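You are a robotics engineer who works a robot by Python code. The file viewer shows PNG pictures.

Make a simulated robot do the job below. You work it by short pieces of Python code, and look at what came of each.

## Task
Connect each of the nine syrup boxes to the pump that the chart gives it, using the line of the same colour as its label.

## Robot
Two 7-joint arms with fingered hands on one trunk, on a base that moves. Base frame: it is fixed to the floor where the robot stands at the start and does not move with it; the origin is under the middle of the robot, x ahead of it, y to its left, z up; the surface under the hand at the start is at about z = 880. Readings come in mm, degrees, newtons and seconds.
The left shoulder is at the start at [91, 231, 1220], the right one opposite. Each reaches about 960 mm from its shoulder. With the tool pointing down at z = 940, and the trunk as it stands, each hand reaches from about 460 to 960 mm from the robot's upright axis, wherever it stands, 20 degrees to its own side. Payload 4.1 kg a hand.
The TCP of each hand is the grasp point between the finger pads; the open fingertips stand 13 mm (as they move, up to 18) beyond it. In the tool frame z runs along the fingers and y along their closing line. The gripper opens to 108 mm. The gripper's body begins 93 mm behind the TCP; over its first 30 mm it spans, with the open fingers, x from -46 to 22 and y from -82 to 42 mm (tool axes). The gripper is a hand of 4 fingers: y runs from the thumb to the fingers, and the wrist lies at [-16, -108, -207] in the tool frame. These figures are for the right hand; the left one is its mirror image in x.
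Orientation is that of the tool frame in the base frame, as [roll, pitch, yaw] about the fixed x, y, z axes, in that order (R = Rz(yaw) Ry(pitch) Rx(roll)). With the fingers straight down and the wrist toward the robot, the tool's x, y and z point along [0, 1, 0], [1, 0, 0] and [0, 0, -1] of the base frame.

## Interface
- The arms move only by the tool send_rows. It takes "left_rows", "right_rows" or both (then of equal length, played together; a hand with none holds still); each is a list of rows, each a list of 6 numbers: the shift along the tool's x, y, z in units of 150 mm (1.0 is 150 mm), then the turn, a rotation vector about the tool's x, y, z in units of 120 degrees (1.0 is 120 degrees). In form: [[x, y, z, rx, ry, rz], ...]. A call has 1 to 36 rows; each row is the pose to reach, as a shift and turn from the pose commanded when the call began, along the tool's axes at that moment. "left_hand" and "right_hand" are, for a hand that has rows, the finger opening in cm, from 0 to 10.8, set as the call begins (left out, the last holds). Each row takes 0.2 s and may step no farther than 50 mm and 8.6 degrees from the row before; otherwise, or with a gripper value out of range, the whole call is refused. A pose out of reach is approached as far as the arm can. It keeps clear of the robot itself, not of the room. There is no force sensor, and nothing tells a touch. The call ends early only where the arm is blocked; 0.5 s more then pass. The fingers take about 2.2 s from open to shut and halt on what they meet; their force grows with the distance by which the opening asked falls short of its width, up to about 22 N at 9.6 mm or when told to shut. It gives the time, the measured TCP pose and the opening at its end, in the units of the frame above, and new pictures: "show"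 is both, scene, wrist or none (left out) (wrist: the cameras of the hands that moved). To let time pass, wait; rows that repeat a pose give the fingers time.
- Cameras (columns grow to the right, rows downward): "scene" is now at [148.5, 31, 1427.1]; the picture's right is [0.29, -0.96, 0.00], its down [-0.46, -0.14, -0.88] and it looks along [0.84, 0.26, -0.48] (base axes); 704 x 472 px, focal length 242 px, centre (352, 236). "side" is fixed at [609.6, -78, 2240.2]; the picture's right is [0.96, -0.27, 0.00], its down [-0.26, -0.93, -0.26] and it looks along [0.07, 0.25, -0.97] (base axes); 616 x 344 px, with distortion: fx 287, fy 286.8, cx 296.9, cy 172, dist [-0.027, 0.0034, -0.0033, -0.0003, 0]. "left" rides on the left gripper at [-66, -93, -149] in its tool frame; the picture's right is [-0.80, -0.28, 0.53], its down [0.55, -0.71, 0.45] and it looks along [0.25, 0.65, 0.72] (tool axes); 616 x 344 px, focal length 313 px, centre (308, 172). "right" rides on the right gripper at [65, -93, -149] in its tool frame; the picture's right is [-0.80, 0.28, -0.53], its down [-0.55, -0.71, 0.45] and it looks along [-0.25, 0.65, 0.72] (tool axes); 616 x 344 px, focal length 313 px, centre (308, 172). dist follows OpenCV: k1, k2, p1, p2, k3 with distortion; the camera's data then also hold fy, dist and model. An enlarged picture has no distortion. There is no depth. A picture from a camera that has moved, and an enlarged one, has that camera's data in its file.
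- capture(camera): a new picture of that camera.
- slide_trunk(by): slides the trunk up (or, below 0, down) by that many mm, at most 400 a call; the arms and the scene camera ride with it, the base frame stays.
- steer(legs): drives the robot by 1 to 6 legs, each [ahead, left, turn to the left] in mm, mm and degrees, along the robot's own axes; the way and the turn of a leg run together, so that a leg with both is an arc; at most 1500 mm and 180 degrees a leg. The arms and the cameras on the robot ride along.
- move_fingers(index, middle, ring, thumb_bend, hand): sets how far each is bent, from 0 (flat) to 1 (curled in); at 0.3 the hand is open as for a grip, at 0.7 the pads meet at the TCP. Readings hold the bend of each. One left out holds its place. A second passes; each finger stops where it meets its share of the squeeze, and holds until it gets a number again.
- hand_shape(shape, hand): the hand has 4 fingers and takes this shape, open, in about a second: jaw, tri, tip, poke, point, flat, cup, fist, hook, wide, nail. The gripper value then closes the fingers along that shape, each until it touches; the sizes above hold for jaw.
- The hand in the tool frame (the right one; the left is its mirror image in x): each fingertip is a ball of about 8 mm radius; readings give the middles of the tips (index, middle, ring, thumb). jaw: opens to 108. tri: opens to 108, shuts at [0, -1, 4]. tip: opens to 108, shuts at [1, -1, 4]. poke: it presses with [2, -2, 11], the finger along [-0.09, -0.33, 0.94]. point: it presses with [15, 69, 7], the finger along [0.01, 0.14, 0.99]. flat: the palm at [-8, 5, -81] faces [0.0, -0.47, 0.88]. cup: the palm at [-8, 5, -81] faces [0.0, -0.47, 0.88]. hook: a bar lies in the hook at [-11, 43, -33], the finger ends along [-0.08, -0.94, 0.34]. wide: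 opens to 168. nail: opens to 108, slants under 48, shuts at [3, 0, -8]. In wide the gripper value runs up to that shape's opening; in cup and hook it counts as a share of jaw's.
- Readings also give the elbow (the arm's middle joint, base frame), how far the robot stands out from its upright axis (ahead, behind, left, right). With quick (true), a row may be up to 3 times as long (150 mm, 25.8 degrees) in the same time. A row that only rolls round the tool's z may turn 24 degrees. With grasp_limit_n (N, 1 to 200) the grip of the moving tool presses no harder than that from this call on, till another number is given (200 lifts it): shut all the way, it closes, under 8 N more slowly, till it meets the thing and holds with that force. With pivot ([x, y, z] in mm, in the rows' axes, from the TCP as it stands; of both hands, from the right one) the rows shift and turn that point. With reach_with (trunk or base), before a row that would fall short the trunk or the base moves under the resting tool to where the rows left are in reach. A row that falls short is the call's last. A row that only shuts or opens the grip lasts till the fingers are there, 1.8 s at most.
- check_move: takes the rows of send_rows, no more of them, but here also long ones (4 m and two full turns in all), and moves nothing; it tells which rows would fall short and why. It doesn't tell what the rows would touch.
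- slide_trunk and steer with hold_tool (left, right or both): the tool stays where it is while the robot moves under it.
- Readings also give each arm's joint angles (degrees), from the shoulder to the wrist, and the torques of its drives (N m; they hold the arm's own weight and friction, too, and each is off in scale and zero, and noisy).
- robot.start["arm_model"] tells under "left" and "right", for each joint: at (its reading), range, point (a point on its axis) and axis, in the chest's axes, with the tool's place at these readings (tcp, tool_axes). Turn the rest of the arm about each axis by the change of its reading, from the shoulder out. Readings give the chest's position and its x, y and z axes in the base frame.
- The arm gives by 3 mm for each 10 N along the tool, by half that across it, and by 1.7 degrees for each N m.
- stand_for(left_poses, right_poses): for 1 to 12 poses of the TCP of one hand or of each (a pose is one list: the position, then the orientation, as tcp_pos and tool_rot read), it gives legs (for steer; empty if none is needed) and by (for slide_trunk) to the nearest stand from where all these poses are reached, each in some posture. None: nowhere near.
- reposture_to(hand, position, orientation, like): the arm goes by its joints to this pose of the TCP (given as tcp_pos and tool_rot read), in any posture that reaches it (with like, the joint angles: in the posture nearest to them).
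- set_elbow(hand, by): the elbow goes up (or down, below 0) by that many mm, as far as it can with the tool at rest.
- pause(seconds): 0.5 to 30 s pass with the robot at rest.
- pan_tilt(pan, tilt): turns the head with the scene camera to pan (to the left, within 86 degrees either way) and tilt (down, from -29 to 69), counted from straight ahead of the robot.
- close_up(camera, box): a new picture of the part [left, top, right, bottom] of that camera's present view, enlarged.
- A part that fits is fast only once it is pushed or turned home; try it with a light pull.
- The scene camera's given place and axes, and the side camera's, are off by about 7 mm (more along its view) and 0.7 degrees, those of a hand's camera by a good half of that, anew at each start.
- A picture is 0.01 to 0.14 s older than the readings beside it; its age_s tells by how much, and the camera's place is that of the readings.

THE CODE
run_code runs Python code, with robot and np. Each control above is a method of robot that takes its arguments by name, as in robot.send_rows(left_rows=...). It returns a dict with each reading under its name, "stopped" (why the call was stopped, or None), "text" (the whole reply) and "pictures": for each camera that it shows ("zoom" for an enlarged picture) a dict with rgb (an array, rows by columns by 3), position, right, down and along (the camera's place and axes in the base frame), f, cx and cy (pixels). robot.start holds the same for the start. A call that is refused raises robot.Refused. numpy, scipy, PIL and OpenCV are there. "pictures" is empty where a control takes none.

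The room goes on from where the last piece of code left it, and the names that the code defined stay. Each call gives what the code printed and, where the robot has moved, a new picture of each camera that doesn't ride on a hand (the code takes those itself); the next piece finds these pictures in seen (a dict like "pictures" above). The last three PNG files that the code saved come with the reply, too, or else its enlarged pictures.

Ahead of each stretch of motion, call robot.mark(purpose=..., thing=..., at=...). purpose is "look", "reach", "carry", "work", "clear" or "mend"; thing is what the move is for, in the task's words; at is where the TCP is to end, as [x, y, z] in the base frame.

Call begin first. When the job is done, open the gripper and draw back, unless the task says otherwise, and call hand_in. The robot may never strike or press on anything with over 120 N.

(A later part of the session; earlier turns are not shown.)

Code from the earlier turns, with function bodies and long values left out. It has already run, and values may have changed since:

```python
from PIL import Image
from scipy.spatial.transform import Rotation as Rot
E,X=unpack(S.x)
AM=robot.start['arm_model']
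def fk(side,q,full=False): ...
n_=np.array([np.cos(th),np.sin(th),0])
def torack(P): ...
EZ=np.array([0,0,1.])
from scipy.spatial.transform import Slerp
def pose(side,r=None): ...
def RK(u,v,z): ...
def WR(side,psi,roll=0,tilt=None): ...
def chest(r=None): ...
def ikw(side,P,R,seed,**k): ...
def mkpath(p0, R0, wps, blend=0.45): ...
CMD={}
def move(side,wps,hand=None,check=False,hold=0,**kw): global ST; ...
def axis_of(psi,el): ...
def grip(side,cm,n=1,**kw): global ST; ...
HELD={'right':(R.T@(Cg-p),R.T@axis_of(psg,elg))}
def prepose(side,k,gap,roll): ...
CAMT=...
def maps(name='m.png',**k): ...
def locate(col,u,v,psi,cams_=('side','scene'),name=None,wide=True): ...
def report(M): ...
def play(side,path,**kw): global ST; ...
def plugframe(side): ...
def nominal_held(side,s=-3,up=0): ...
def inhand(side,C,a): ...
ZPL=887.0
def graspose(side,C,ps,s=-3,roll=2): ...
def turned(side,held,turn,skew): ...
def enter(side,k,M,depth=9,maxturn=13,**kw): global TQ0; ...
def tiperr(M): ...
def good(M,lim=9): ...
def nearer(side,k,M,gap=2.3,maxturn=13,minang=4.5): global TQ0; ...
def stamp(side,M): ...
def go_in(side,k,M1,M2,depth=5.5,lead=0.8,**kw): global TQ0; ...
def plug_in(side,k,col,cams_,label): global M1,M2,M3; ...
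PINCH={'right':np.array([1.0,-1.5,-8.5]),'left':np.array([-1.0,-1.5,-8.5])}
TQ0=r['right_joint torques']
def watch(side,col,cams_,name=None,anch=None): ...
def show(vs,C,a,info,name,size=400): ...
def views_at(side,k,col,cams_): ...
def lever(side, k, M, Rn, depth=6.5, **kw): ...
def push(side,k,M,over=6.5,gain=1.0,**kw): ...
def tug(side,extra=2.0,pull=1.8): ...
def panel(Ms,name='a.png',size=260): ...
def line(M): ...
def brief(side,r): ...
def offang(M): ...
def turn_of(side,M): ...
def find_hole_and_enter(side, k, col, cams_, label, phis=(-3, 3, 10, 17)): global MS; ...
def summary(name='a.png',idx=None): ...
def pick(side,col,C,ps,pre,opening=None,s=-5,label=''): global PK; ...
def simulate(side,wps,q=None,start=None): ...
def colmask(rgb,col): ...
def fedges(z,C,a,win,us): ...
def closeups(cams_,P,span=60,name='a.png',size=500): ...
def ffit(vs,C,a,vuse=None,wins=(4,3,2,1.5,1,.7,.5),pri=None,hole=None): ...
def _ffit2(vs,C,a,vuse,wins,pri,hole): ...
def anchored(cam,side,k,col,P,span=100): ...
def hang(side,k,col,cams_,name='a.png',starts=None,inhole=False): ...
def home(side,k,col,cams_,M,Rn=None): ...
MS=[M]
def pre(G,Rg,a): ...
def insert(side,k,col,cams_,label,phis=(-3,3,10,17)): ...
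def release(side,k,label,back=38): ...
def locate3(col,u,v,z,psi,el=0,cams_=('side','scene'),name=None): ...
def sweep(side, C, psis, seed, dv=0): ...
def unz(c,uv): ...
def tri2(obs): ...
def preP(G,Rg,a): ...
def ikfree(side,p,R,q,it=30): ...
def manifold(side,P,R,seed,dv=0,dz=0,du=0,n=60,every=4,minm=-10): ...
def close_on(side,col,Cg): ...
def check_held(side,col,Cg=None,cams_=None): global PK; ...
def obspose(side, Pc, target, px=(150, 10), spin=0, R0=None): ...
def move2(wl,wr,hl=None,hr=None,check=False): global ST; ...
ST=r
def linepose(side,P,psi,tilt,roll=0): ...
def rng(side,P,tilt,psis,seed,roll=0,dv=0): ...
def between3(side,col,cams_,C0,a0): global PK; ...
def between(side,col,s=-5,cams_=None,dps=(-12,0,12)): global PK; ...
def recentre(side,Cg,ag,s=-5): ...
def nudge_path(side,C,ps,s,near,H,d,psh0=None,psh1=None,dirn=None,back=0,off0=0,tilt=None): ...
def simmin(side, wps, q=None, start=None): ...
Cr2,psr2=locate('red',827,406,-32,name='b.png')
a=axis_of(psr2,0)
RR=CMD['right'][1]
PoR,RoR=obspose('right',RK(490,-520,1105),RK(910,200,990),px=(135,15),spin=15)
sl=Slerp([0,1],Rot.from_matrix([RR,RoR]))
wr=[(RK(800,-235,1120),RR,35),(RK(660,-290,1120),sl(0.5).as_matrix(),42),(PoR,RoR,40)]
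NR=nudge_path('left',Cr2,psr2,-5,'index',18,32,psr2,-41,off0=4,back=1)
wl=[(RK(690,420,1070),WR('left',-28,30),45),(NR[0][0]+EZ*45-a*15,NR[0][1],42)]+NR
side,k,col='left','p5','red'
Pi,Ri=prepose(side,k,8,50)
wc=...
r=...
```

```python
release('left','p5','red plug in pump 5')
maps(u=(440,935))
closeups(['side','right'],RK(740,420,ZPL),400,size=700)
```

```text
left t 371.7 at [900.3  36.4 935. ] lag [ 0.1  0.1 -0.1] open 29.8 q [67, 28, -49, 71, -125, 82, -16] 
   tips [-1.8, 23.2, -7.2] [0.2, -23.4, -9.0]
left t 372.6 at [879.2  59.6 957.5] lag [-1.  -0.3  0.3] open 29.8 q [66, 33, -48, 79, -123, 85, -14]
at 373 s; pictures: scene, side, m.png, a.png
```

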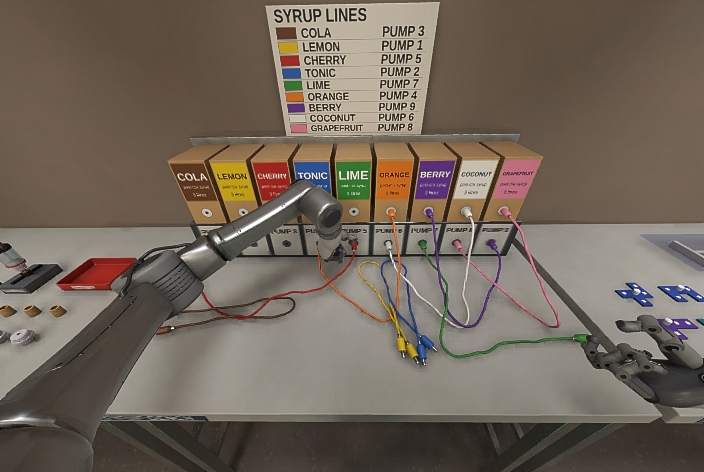

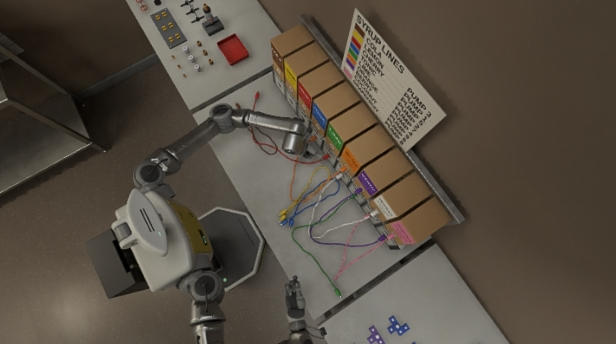

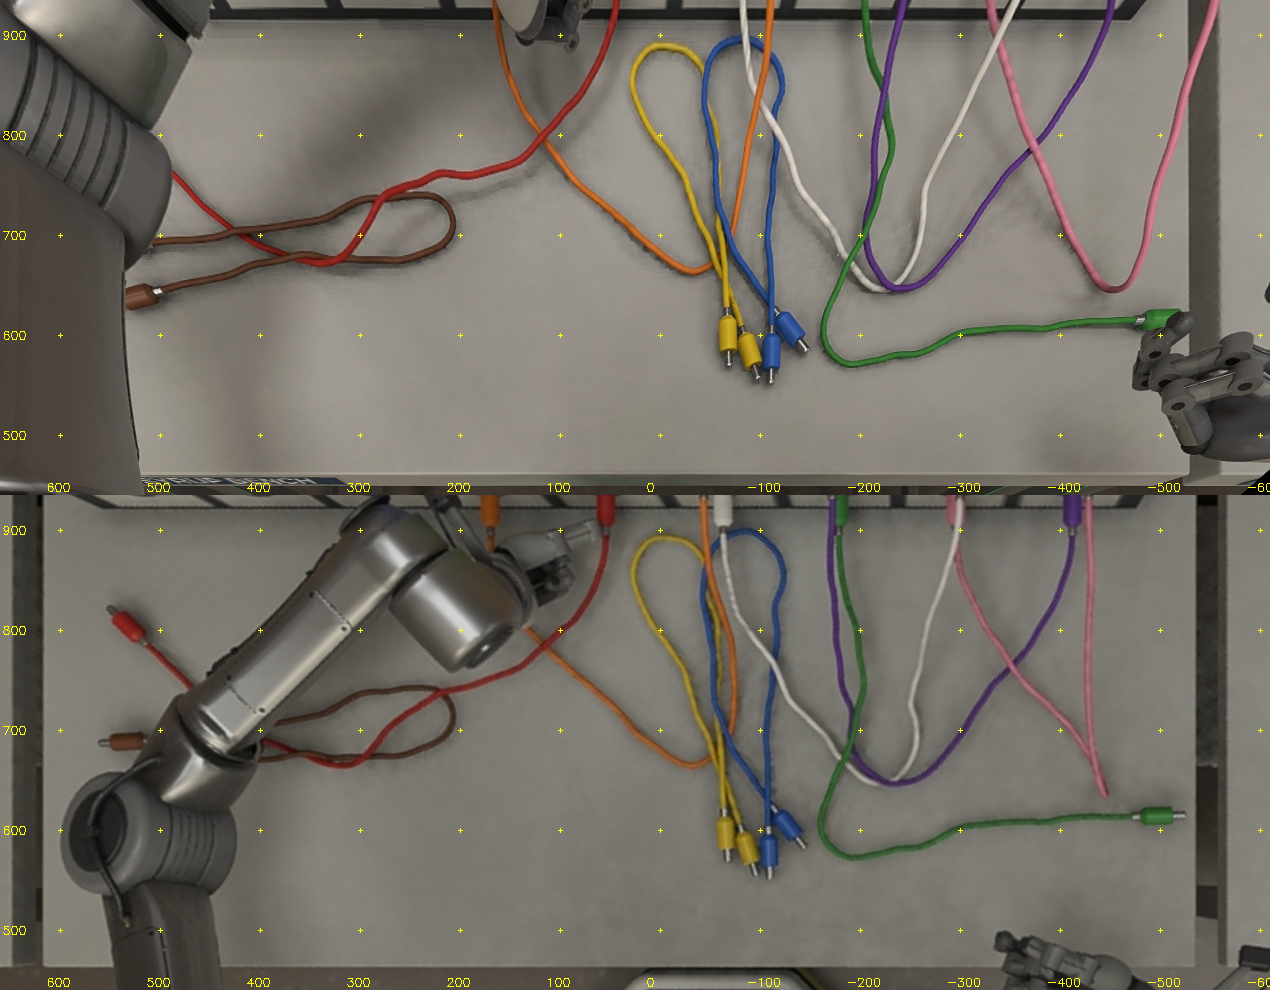

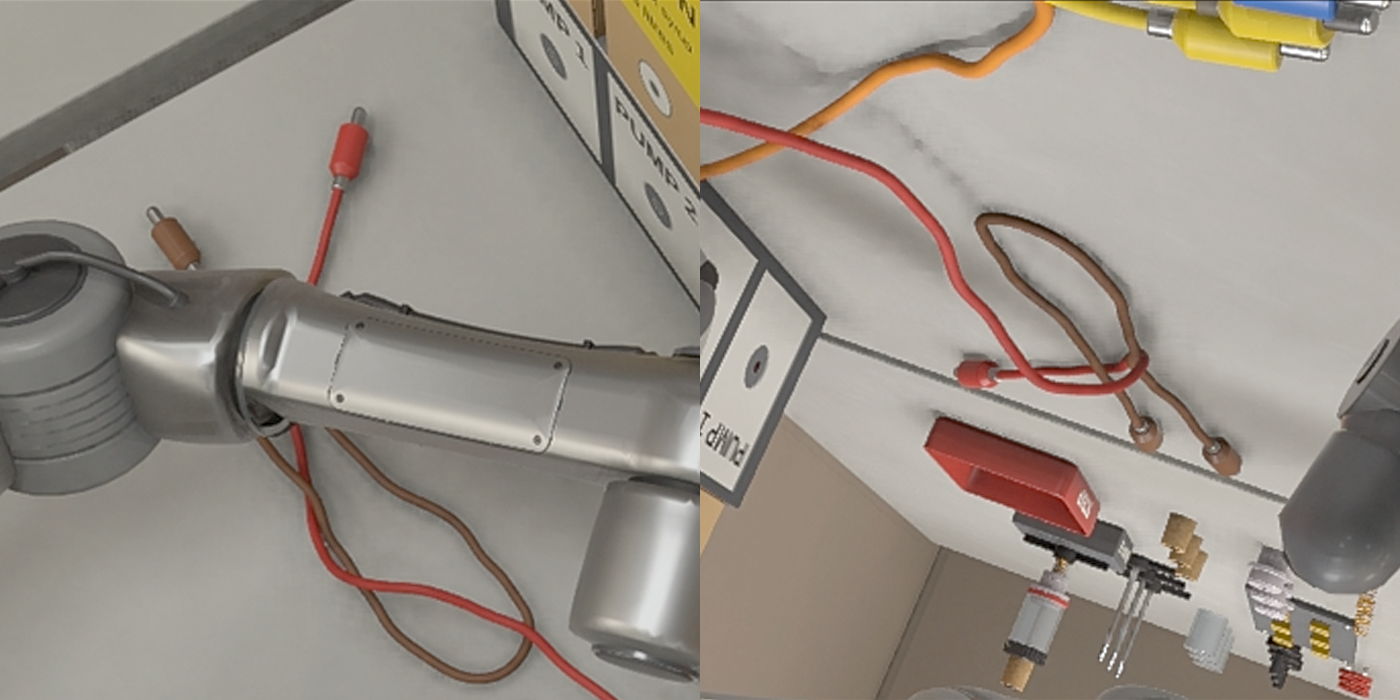

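```python
def spheres(side,q):
    c,A=chest(); p,R,pts,axs=fk(side,q,True); p=A@p+c; R=A@R; pts=pts@A.T+c; axs=axs@A.T
    # where axis 5 meets axis 6
    t=np.linalg.lstsq(np.c_[axs[4],-axs[5]],pts[5]-pts[4],rcond=None)[0]; F=pts[4]+axs[4]*t[0]; d=(F-pts[5]); d/=np.linalg.norm(d)
    S=[(F,48),(F+d*22,36),(pts[5],50),(pts[5]-d*25,45),((F+pts[4])/2,42),(pts[4],55),(pts[3],72),(p+R@CAMT[side][0],27),(p+R@np.array([0,-55,-150]),45),(p+R@np.array([0,15,-90]),45)]
    return [(torack(x),r) for x,r in S]
def clear(side,wps,q=None,start=None,pref=False):
    p0,R0=start or CMD[side]; q=np.array(ST[side+'_joint angles']) if q is None else q; c,A=chest(); lim=np.array(AM[side]['range']); mm=99; cu=(999,); cz=(999,)
    for i,(p,R) in enumerate(mkpath(p0,R0,wps)):
        if pref: q=ikw(side,p,R,q,it=14)[0]
        else: q=ikfree(side,A.T@(p-c),A.T@R,q)[0]
        mm=min(mm,np.minimum(q-lim[:,0],lim[:,1]-q).min())
        for j,(x,r) in enumerate(spheres(side,q)):
            dz=max(x[2]-1218,0); dv=max(x[1]-552,-468-x[1],0); cu=min(cu,(round(np.linalg.norm([max(922-x[0],0),dz,dv])-r),i,j))
            cz=min(cz,(round(np.hypot(max(458-x[0],0),x[2]-879)-r),i,j))
    print('margin',round(mm),'q',q.round().astype(int).tolist(),'| rack clearance,row,part',cu,'| table',cz); return q
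print('now'); clear('left',[(CMD['left'][0]+EZ,CMD['left'][1],10)])
Cr1,psr1=locate('red',805,532,48,cams_=('side','right'),name='b.png')
G,Rg=graspose('left',Cr1,psr1,s=-6.5,roll=0); a=axis_of(psr1,0)
wl=[(RK(800,130,1020),WR('left',5,45),40),(RK(750,400,1020),WR('left',35,15),48),(G+EZ*55-a*18,Rg,42),(G+EZ*19,Rg,20),(G,Rg,7)]
clear('left',wl); clear('left',wl,pref=True); r=move('left',wl,check=True)
```

```text
now
margin 31 q [66, 33, -48, 78, -123, 84, -15] | rack clearance,row,part (30, 0, 7) | table (75, 0, 9)
red [803.3 530.6 887.2] 43.5 inliers [63, 18]
margin -3 q [61, 58, -64, 73, -136, 109, -12] | rack clearance,row,part (44, 0, 7) | table (33, 17, 9)
margin 22 q [84, 57, -109, 70, -108, 89, -2] | rack clearance,row,part (44, 0, 7) | table (33, 17, 9)
18 every row is in reach
left fingertips at the last pose, as now bent (base frame): [[592.0, 748.0, 888.0], [599.0, 706.0, 919.0], [592.0, 687.0, 917.0], [631.0, 723.0, 888.0]]
at 373 s; pictures: scene, side, b.png
```

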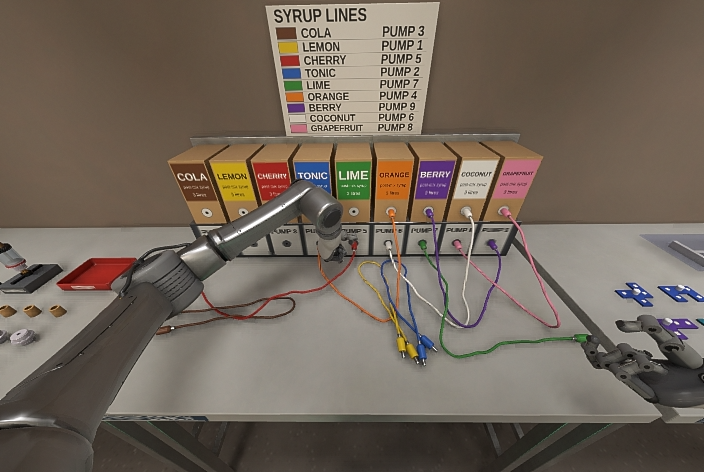

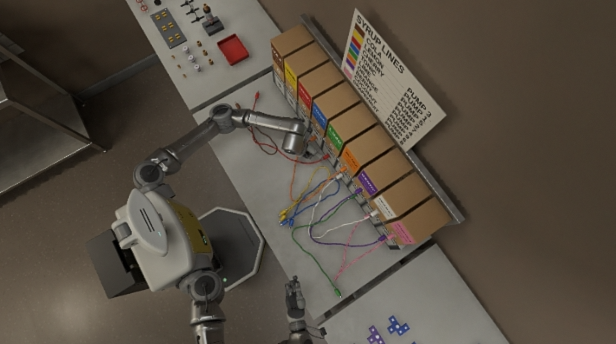

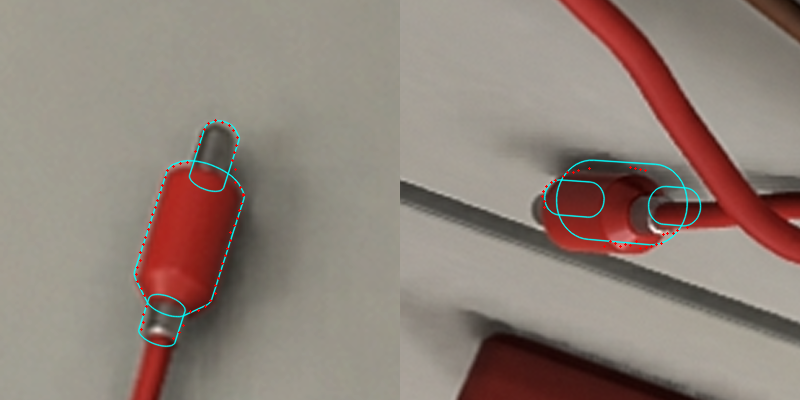

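```python
side,k,col='left','b3','red'
Cr1,psr1=locate('red',803.3,530.6,43.5,cams_=('side',))
G,Rg=graspose('left',Cr1,psr1,s=-6.5,roll=0); a=axis_of(psr1,0)
wl=[(RK(800,130,1020),WR('left',5,45),40),(RK(750,400,1020),WR('left',35,15),48),(G+EZ*55-a*18,Rg,42),(G+EZ*19,Rg,20),(G,Rg,7)]
robot.mark(purpose='reach',thing='second red plug',at=G.round().tolist())
r=move(side,wl)
ok,Cg,ag=between(side,col,s=-6)
if ok: ok=close_on(side,col,Cg)
print(ok); panel([PK],'b.png',400)
if ok:
    Pi,Ri=prepose(side,k,7,70)
    wc=[(RK(785,505,950),WR(side,35,10),28),(RK(735,370,1070),WR(side,-5,55),45),(RK(775,270,1072),WR(side,-8,70),40),(Pi-n_*50,Ri,35),(Pi,Ri,20)]
    clear(side,wc+[(Pi+n_*24,Ri,14)]); r=move(side,wc+[(Pi+n_*28,Ri,14)],check=True)
maps(u=(440,935))
```

```text
red [802.7 530.  887. ] 44.9 inliers [64]
left t 376.4 at [798.8 528.8 882.1] lag [-0.8 -0.3  1.6] open 29.9 q [75, 59, -89, 72, -119, 100, -4] 
  between [119] vs pinch along,up,y [ 7.5 -2.8 -0.3] turned 0.1 skew 0.1 [802.8 530.2 887.1] 45.2
left t 377.9 at [798.7 529.7 880.2] lag [-0.9  0.7 -0.3] open 14.6 q [75, 59, -89, 72, -119, 100, -4] 
   tips [-1.2, 13.4, -8.5] [-1.3, -15.2, -10.1]
  held [97] vs pinch along,up,y [ 4.  -0.8  2. ] turned 0.6 skew 1.2
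True
margin 17 q [73, 66, -72, 75, -70, 51, -45] | rack clearance,row,part (6, 19, 7) | table (45, 0, 9)
21 every row is in reach
left fingertips at the last pose, as now bent (base frame): [[795.0, 525.0, 1046.0], [754.0, 541.0, 1074.0], [736.0, 532.0, 1077.0], [796.0, 516.0, 1073.0]]
at 378 s; pictures: scene, side, b.png, m.png
```

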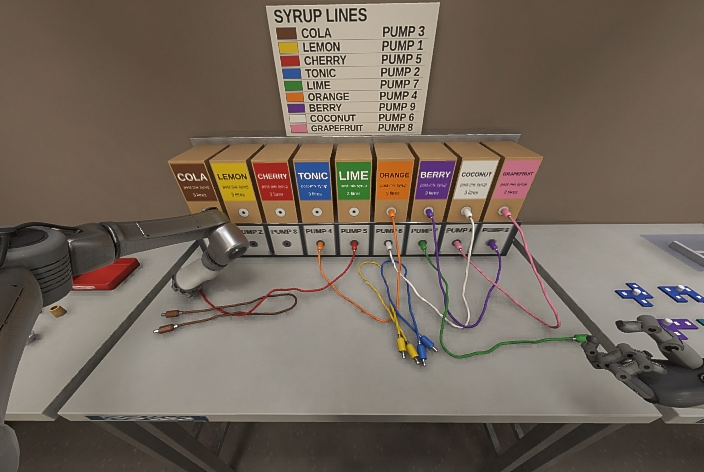

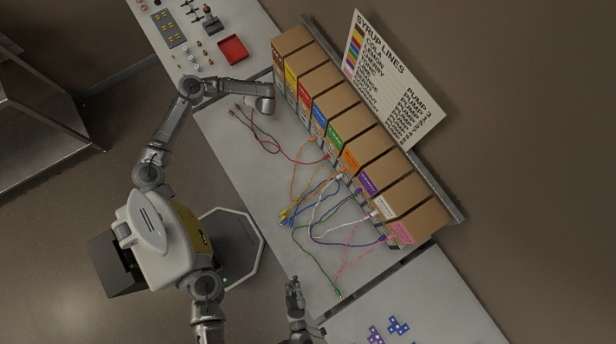

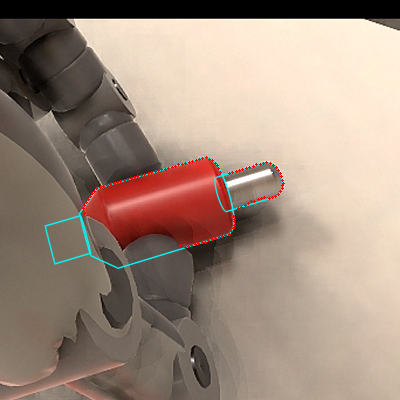

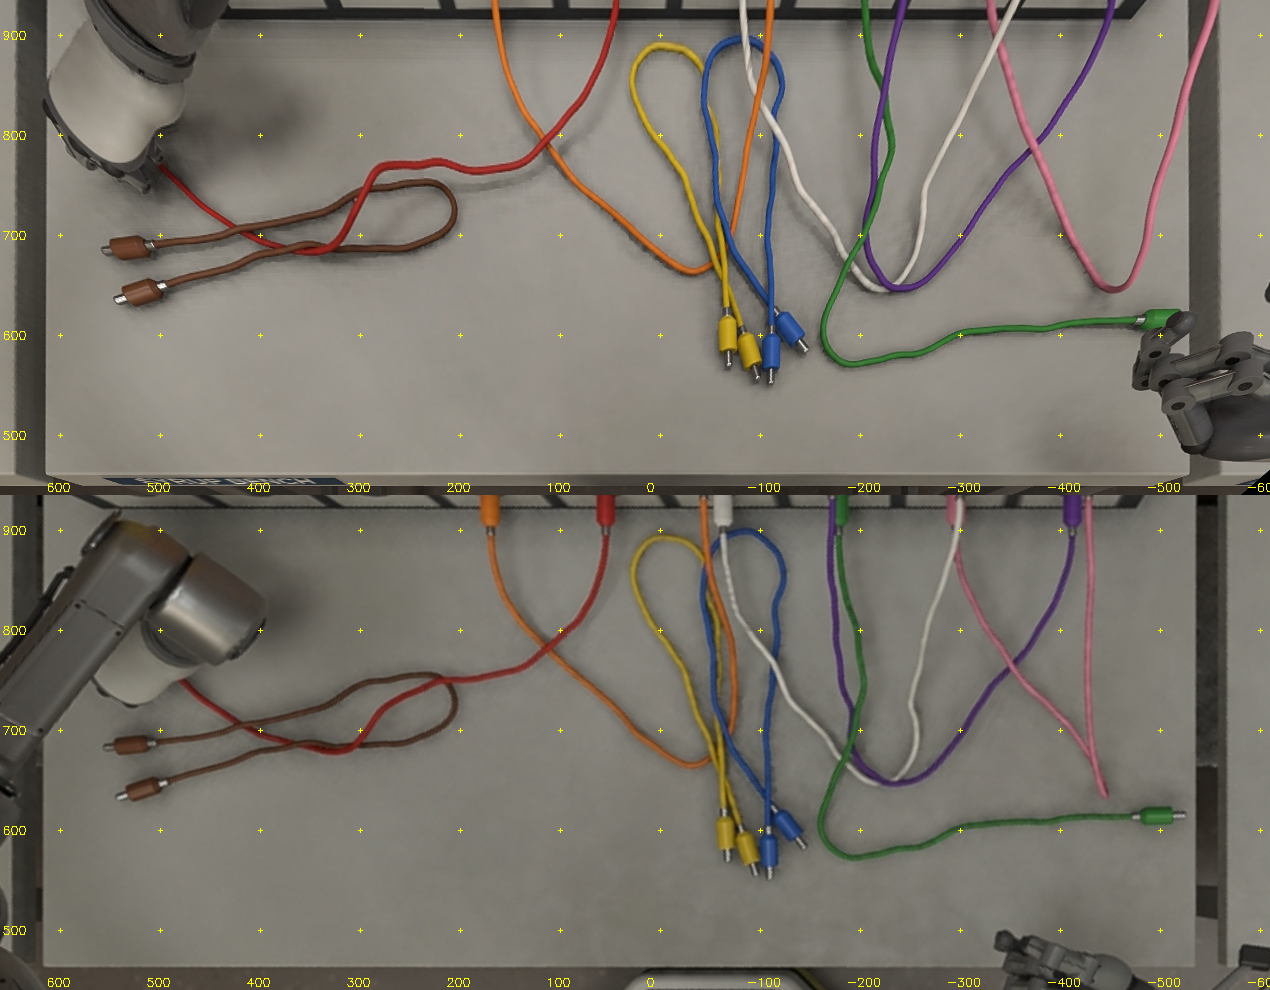

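```python
robot.mark(purpose='carry',thing='red plug to the CHERRY box',at=Pi.round().tolist())
r=move(side,wc)
M=insert(side,k,col,['left','right','side'],'red plug into the CHERRY box',phis=(-3,3,10,17,24))
```

```text
left t 382.3 at [ 888.8  260.7 1056.6] lag [ 1.1 -0.3  0.6] open 12.7 q [74, 69, -74, 82, -70, 49, -42] 
left t 383.4 at [ 892.4  253.  1054.5] lag [1.7 0.1 0.5] open 13.0 q [75, 67, -74, 78, -68, 55, -42] 
   tips [[-3.2, 13.4, -7.6], [-0.9, -14.6, -9.2]] force [-1.6  0.6  0.7]
left t 384.5 at [ 896.8  250.7 1051.8] lag [-0.   0.1 -0.3] open 13.2 q [75, 66, -74, 76, -68, 55, -43] 
   tips [[-3.2, 13.4, -7.6], [-0.9, -14.6, -9.2]] force [ 1.  -0.   0.4]
left t 386.3 at [ 900.7  257.4 1056.1] lag [ 0.5 -0.8 -0.3] open 9.6 q [75, 66, -74, 75, -67, 56, -44] 
   tips [[-2.6, 10.2, -7.6], [-1.9, -13.6, -9.7]] force [-0.3  1.7 -1.2]
left t 388.1 at [ 913.7  259.  1059.3] lag [-1.7  0.   1.1] open 10.3 q [76, 64, -73, 71, -66, 57, -46] 
   tips [[-4.4, 11.9, -6.6], [-1.9, -13.6, -9.7]] force [10.5  0.1 -1.5]
   ['left:b3/67', 'right:b3/72', 'side:b3/30'] | tip [-6.3  8.5  4.6] yaw,pitch [10.6  8.4] inl [107, 92, 53] vs pinch along,up,y [4.4 1.8 3.4] turned 12.8 skew -4.6
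   ['left:b3/67', 'right:b3/66', 'side:b3/39'] | tip [-3.2  1.6  1.1] yaw,pitch [12.2  6.4] inl [107, 100, 50] vs pinch along,up,y [3.8 1.6 3.8] turned 16.3 skew -6.4
   ['left:b3/63', 'right:b3/60', 'side:b3/38'] | tip [1.8 0.7 0.4] yaw,pitch [14.2  8.3] inl [63, 73, 37] vs pinch along,up,y [4.5 2.4 2.8] turned 18.8 skew -7.3
   ['left:b3/55', 'right:b3/58', 'side:b3/37'] | tip [6.3 0.7 0.5] yaw,pitch [1.7 4. ] inl [60, 82, 39] vs pinch along,up,y [4.3 1.1 4.6] turned 5.5 skew -7.5
   ['left loose', 'right:b3/48', 'side:p3/50'] | tip [12.5  0.2 -0.1] yaw,pitch [ 0.7 -0.4] inl [38, 82, 42] vs pinch along,up,y [-2.5 -1.2  6. ] turned 3.2 skew -3.8
NOT YET
at 388 s; pictures: scene, side, a.png
```

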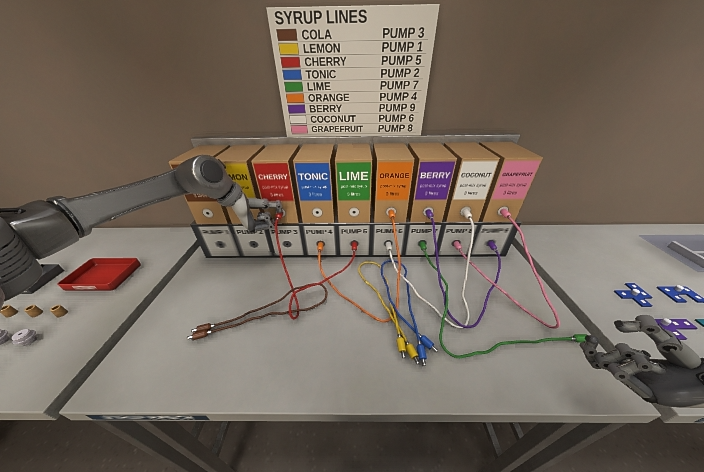

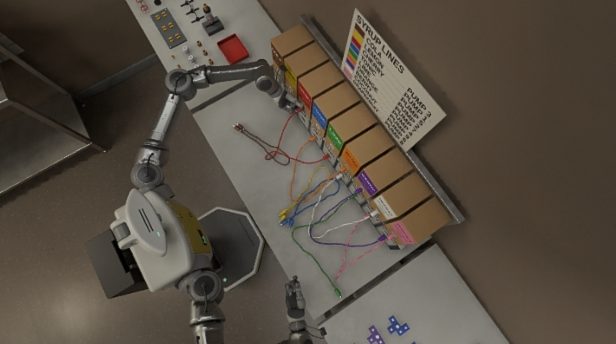

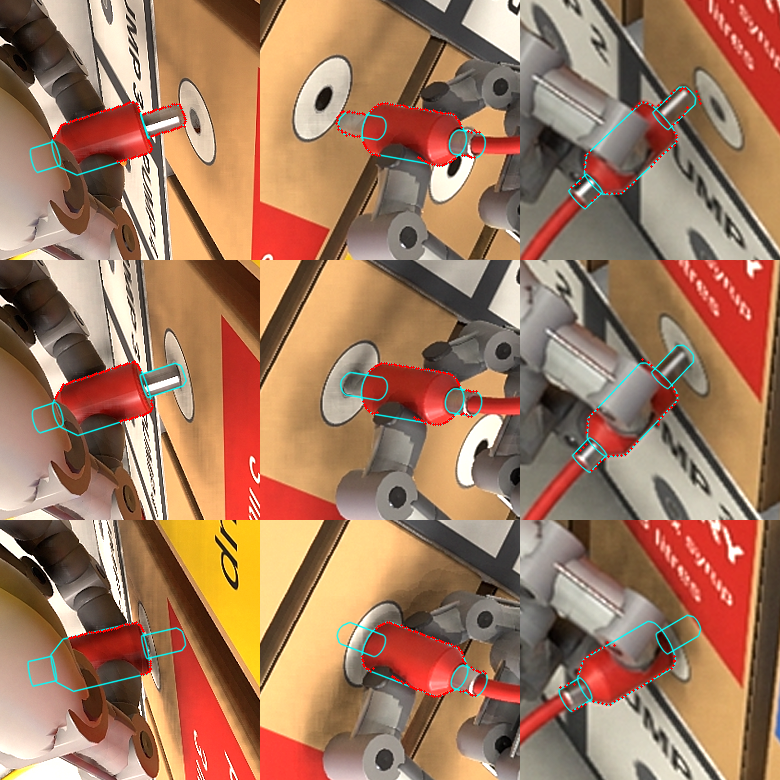

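```python
closeups(['left','right','scene','side'],X['b3']-n_*12,60,size=400)
print(ST['left_fingertips'],ST['left_opening'])
```

```text
[[-4.4, 11.9, -6.6], [9.3, -1.9, -62.8], [26.4, -5.5, -70.6], [-1.9, -13.6, -9.7]] 10.3
at 388 s; pictures: a.png
```

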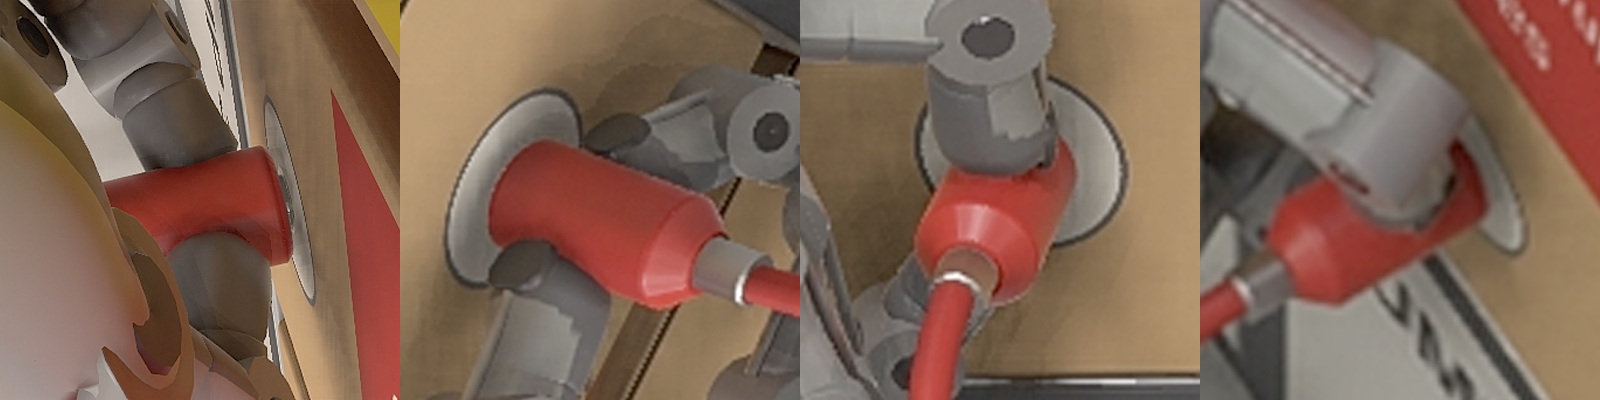

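```python
def repinch(side,k,col,cams_,M,s=-10,over=7.0):
    global TQ0
    p0,R0=CMD[side]; p,R=pose(side); A,U=plugframe(side)
    robot.mark(purpose='mend',thing=col+' plug, not yet home: pinch it farther back',at=(p-n_*12).round().tolist())
    play(side,[(p,R0)]); grip(side,2.4)
    p,R=pose(side); ct=R.T@(M['C']-p)-PINCH[side]; C=M['C']+M['a']*s
    Pn=C+R0@(U*0.8-np.array([0,3.0,0]))-R0@PINCH[side]
    move(side,[(Pn,R0,8)]); grip(side,0.0,n=4); TQ0=ST[side+'_joint torques']
    M=hang(side,k,col,cams_,starts=[(0,0,d) for d in(8,11,13)],inhole=True); line(M)
    robot.mark(purpose='work',thing=col+' plug home',at=(Pn+n_*3).round().tolist())
    push(side,k,M,over=over)
    M=hang(side,k,col,cams_,starts=[(0,0,d) for d in(10,14)],inhole=True); line(M)
    if tiperr(M)[0]<13.1: return None
    tug(side,extra=1.0,pull=2.3)
    M=hang(side,k,col,cams_,starts=[(0,0,d) for d in(10,14)],inhole=True); line(M)
    return M if tiperr(M)[0]>13.0 else None
M=repinch(side,k,col,['left','right','side','scene'],MS[-1])
print(M is not None); closeups(['left','right','scene','side'],X['b3']-n_*12,60,size=400)
```

```text
left t 388.5 at [ 913.6  259.1 1059.5] lag [-0.1  0.1  0.2] open 10.3 q [76, 64, -73, 72, -67, 57, -46] 
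   tips [[-4.4, 11.9, -6.6], [-1.9, -13.6, -9.7]] force [6.  0.8 1.4]
left t 390.0 at [ 914.4  259.  1059. ] lag [ 0.7 -0.  -0.3] open 24.5 q [76, 64, -73, 71, -66, 57, -46] 
   tips [-1.9, 20.6, -8.1] [0.5, -20.9, -8.7]
left t 390.9 at [ 900.9  259.6 1056.4] lag [-0.1 -0.  -0.2] open 24.5 q [75, 66, -73, 75, -67, 56, -44] 
left t 392.8 at [ 901.   261.1 1055.2] lag [-0.   1.4 -1.4] open 11.8 q [75, 66, -73, 75, -67, 56, -44] 
   tips [-8.1, 12.9, -8.4] [-0.7, -13.2, -8.7]
   ['left:b3/56', 'right:b3/56', 'side:b3/35', 'scene:p3/68'] | tip [12.5  0.2  0.7] yaw,pitch [0.8 3.8] inl [68, 81, 39, 49] vs pinch along,up,y [10.1 -1.6  1.7] turned 4.7 skew -7.7
left t 393.8 at [ 906.   261.4 1060.1] lag [-3.5  1.5  2.1] open 12.2 q [75, 65, -73, 73, -67, 57, -46] 
   tips [[-3.1, 13.3, -9.0], [-0.7, -13.2, -8.7]] force [12.1  0.  -1.4]
   ['left loose', 'right:b3/56', 'side:b3/38', 'scene:p3/68'] | tip [13.4  0.3 -0.1] yaw,pitch [ 1.5 -1.3] inl [65, 85, 42, 44] vs pinch along,up,y [ 6.3 -3.5  4.8] turned 3.6 skew -2.6
left t 394.9 at [ 905.5  261.6 1059.6] lag [2.8 1.7 1.6] open 12.1 q [75, 66, -73, 74, -67, 56, -45] 
   tips [[-2.8, 12.9, -8.6], [-0.7, -13.2, -8.7]] force [-6.5 -0.8 -0.4]
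   ['left:b3/51', 'right:b3/56', 'side:b3/37', 'scene:p3/67'] | tip [13.6  0.4 -0. ] yaw,pitch [ 1.5 -0.2] inl [64, 81, 39, 48] vs pinch along,up,y [ 7.  -3.4  4.7] turned 3.9 skew -3.6
True
at 395 s; pictures: scene, side, a.png
```

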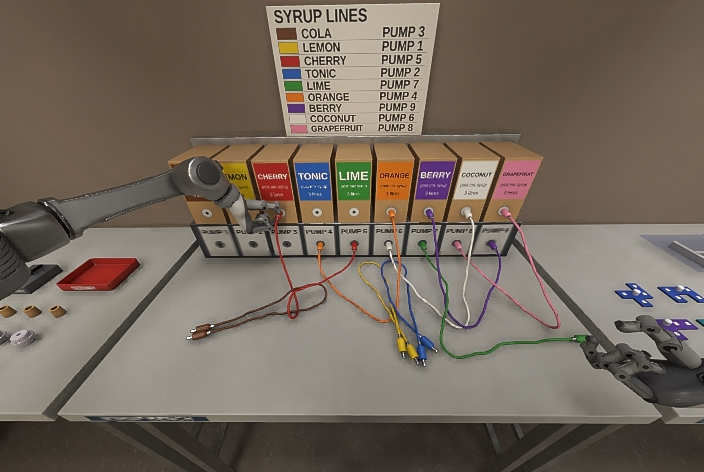

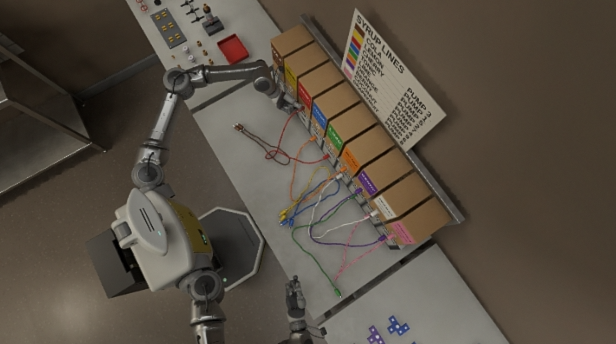

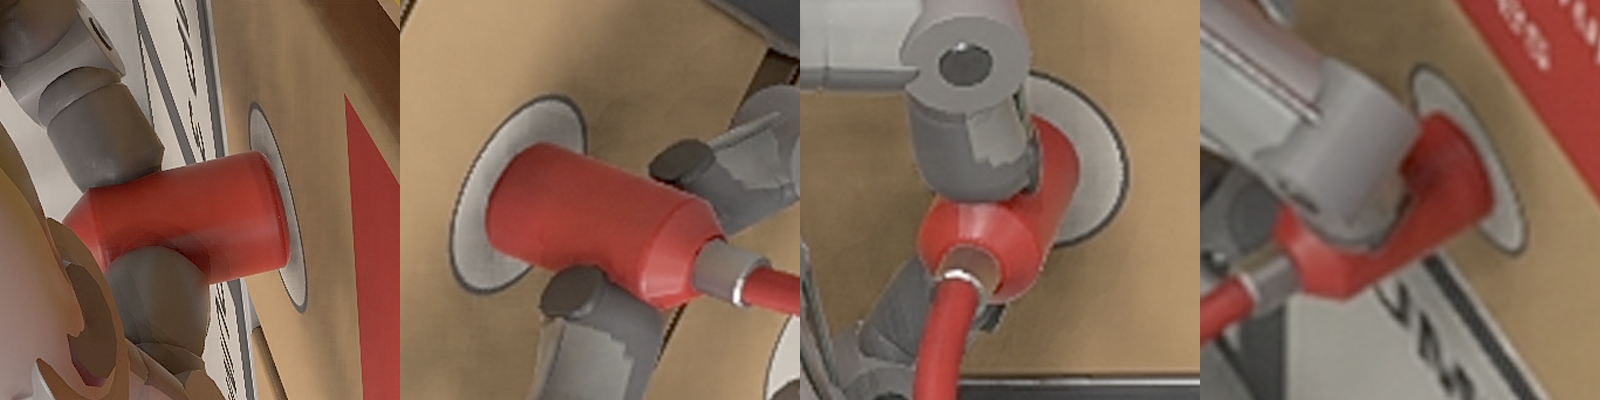

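```python
release('left','b3','red plug in the CHERRY box')
maps(u=(440,935))
closeups(['scene','side','right'],RK(700,220,ZPL+20),260); closeups(['scene','side'],RK(640,420,ZPL),160,name='b.png')
```

```text
left t 396.5 at [ 903.2  261.9 1058.7] lag [0.5 1.9 0.7] open 29.9 q [75, 66, -73, 74, -67, 56, -45] 
   tips [-0.9, 22.4, -7.9] [-0.8, -22.6, -8.5]
left t 397.4 at [ 884.2  291.4 1071. ] lag [0.2 0.9 0.3] open 29.9 q [74, 70, -72, 77, -66, 58, -46]
at 397 s; pictures: scene, side, m.png, a.png, b.png
```

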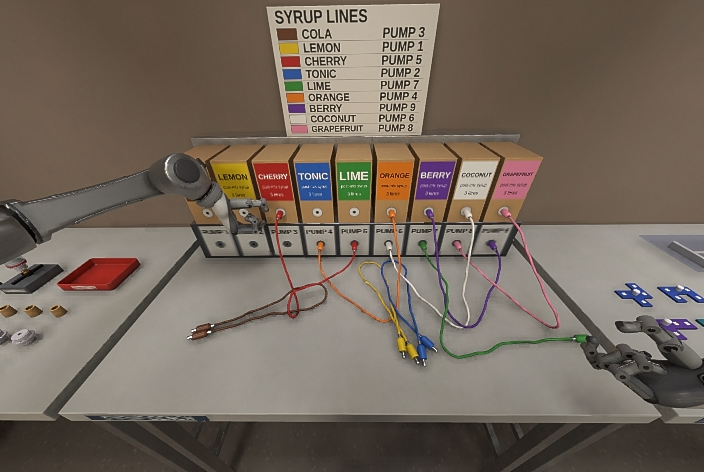

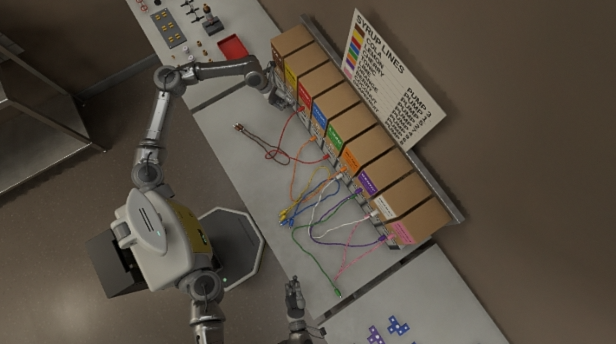

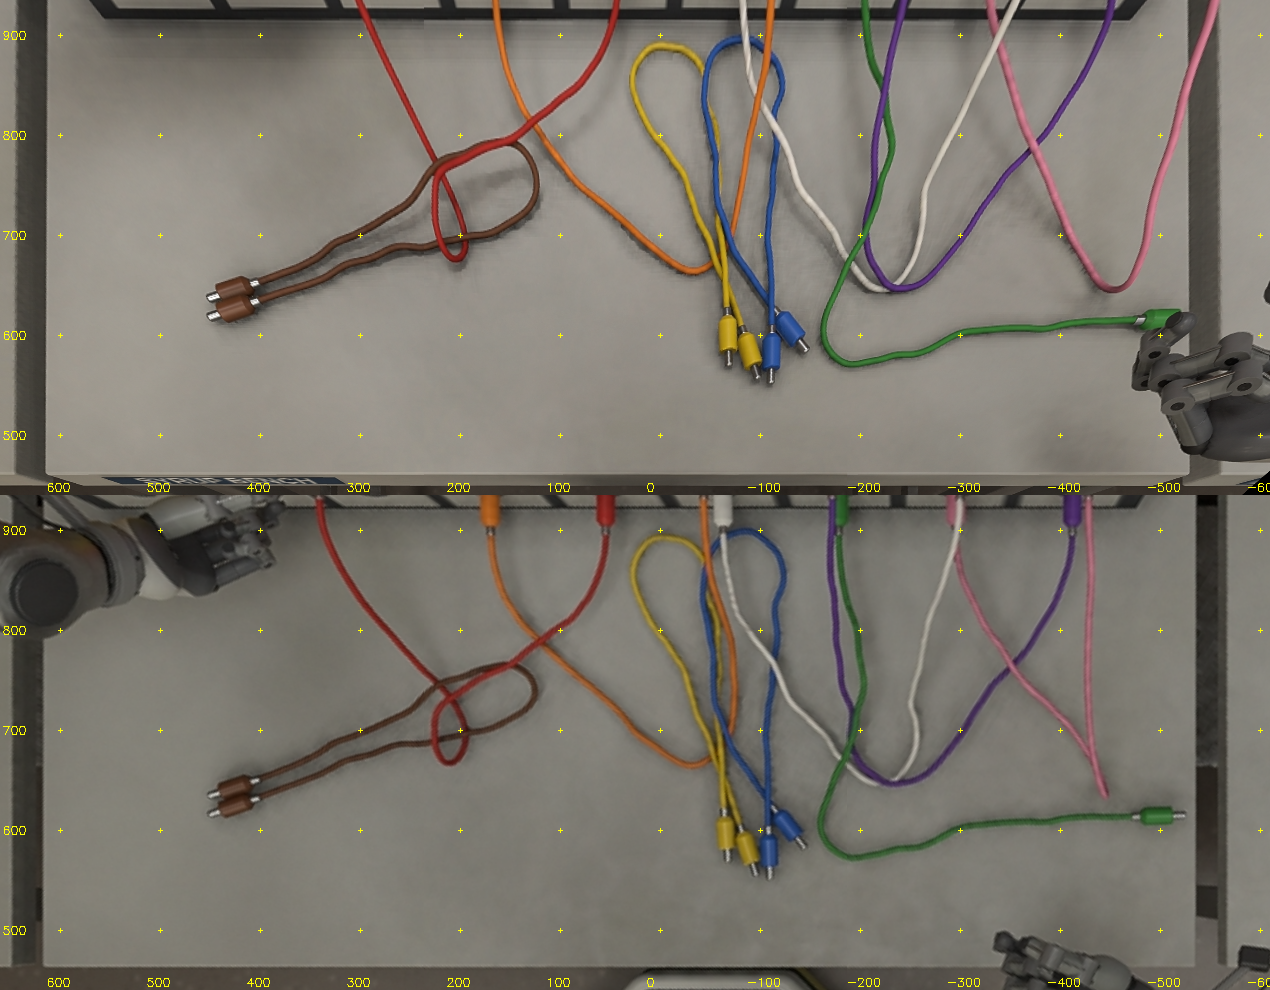

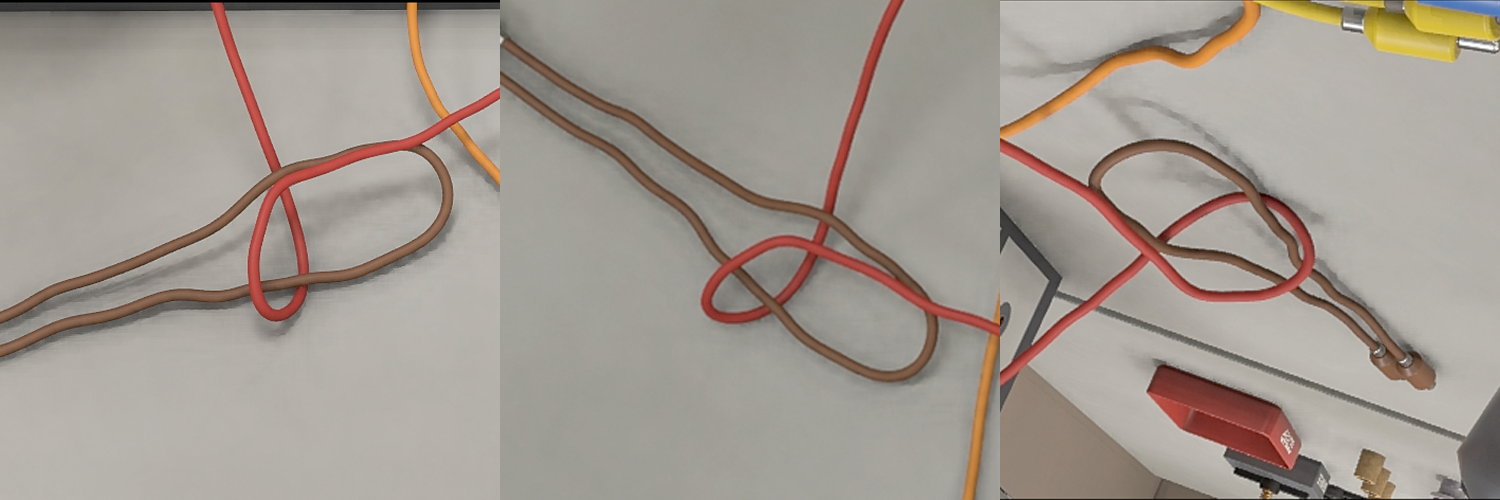

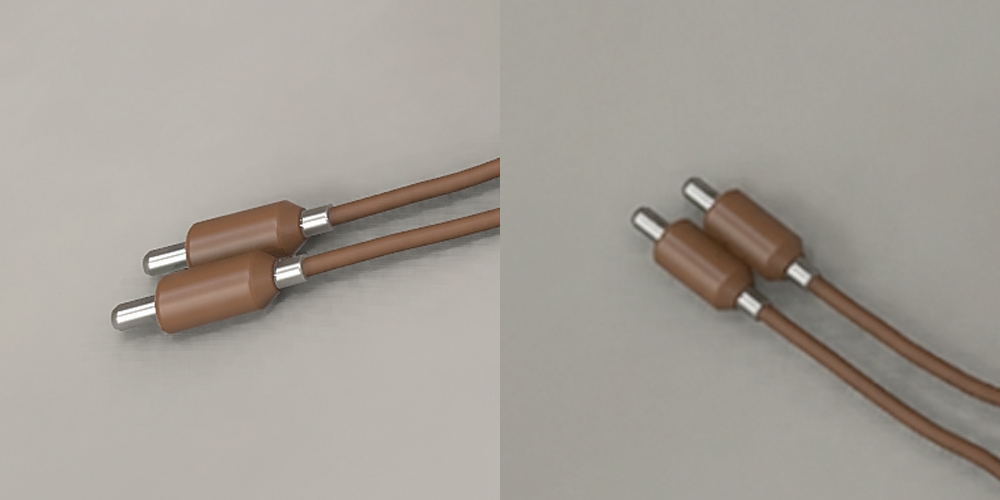

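```python
Cb1,psb1=locate('brown',648,425,108); Cb2,psb2=locate('brown',628,425,108,name='b.png')
a=axis_of(psb2,0); print('brown1 in brown2 frame: along, left',((Cb1-Cb2)@a).round(1),((Cb1-Cb2)@np.cross(EZ,a)).round(1))
NB=nudge_path('left',Cb2,psb2,-6.5,'thumb',23,46,psb2,psb2+14,off0=8,back=1)
wl=[(RK(780,350,1090),WR('left',15,55),40),(RK(660,410,1030),WR('left',75,25),45),(NB[0][0]+EZ*40,NB[0][1],40)]+NB
clear('left',wl); clear('left',wl,pref=True); r=move('left',wl,check=True)
```

```text
brown [644. 423. 887.] 108.6 inliers [53, 131]
brown [626.1 422.9 887.1] 109.7 inliers [58, 129]
brown1 in brown2 frame: along, left -6.0 -16.9
margin 10 q [70, 63, -93, 82, -64, 103, 74] | rack clearance,row,part (43, 0, 7) | table (33, 26, 9)
margin 18 q [77, 62, -105, 83, -58, 97, 71] | rack clearance,row,part (43, 0, 7) | table (33, 26, 9)
27 every row is in reach
left fingertips at the last pose, as now bent (base frame): [[433.0, 529.0, 888.0], [475.0, 530.0, 919.0], [491.0, 520.0, 917.0], [463.0, 564.0, 888.0]]
at 397 s; pictures: scene, side, b.png
```

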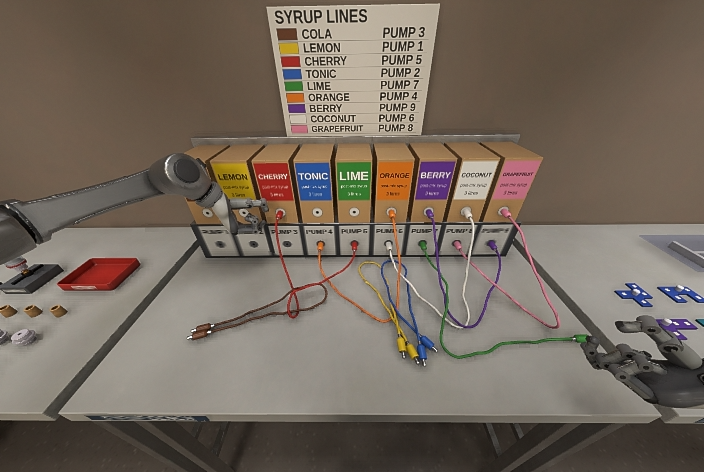

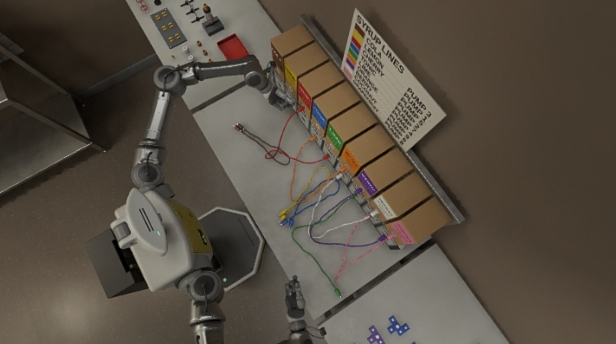

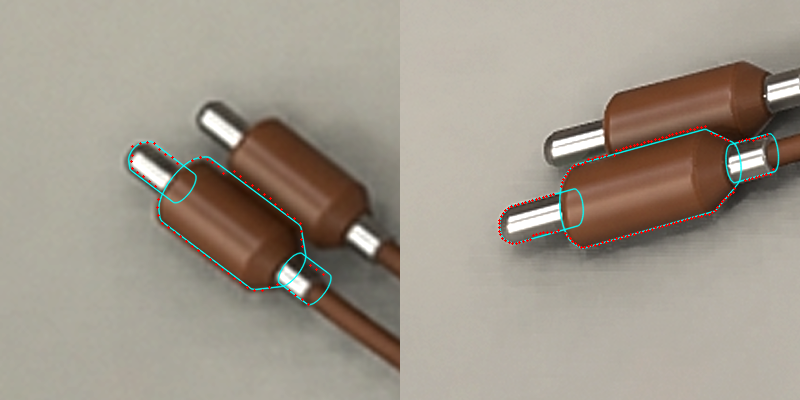

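```python
Cs,pss=locate('brown',625,423,109,cams_=('side',)); Cb2=(Cb2+Cs)/2
NB=nudge_path('left',Cb2,psb2,-4.5,'thumb',23.5,46,psb2,psb2+16,off0=8.5,back=3.5)
wl=[(RK(780,350,1090),WR('left',15,55),40),(RK(660,410,1030),WR('left',75,25),45),(NB[0][0]+EZ*40,NB[0][1],40)]+NB
robot.mark(purpose='reach',thing='first brown plug',at=NB[-1][0].round().tolist())
r=move('left',wl)
side,k,col='left','p3','brown'
ok,Cg,ag=between(side,col,s=-5.5)
if ok: ok=close_on(side,col,Cg)
print(ok); panel([PK],'b.png',400); closeups(['left','right','scene'],Cg,170)
```

```text
brown [625.7 422.8 887. ] 109.1 inliers [58]
left t 403.2 at [586.1 396.1 881.2] lag [1.6 0.1 0.7] open 30.2 q [72, 64, -97, 83, -61, 100, 74] 
  between [106] vs pinch along,up,y [11.3 -2.1 -3. ] turned -0.0 skew -4.6 [585.3 405.  886.8] 121.1
False
at 403 s; pictures: scene, side, b.png, a.png
```

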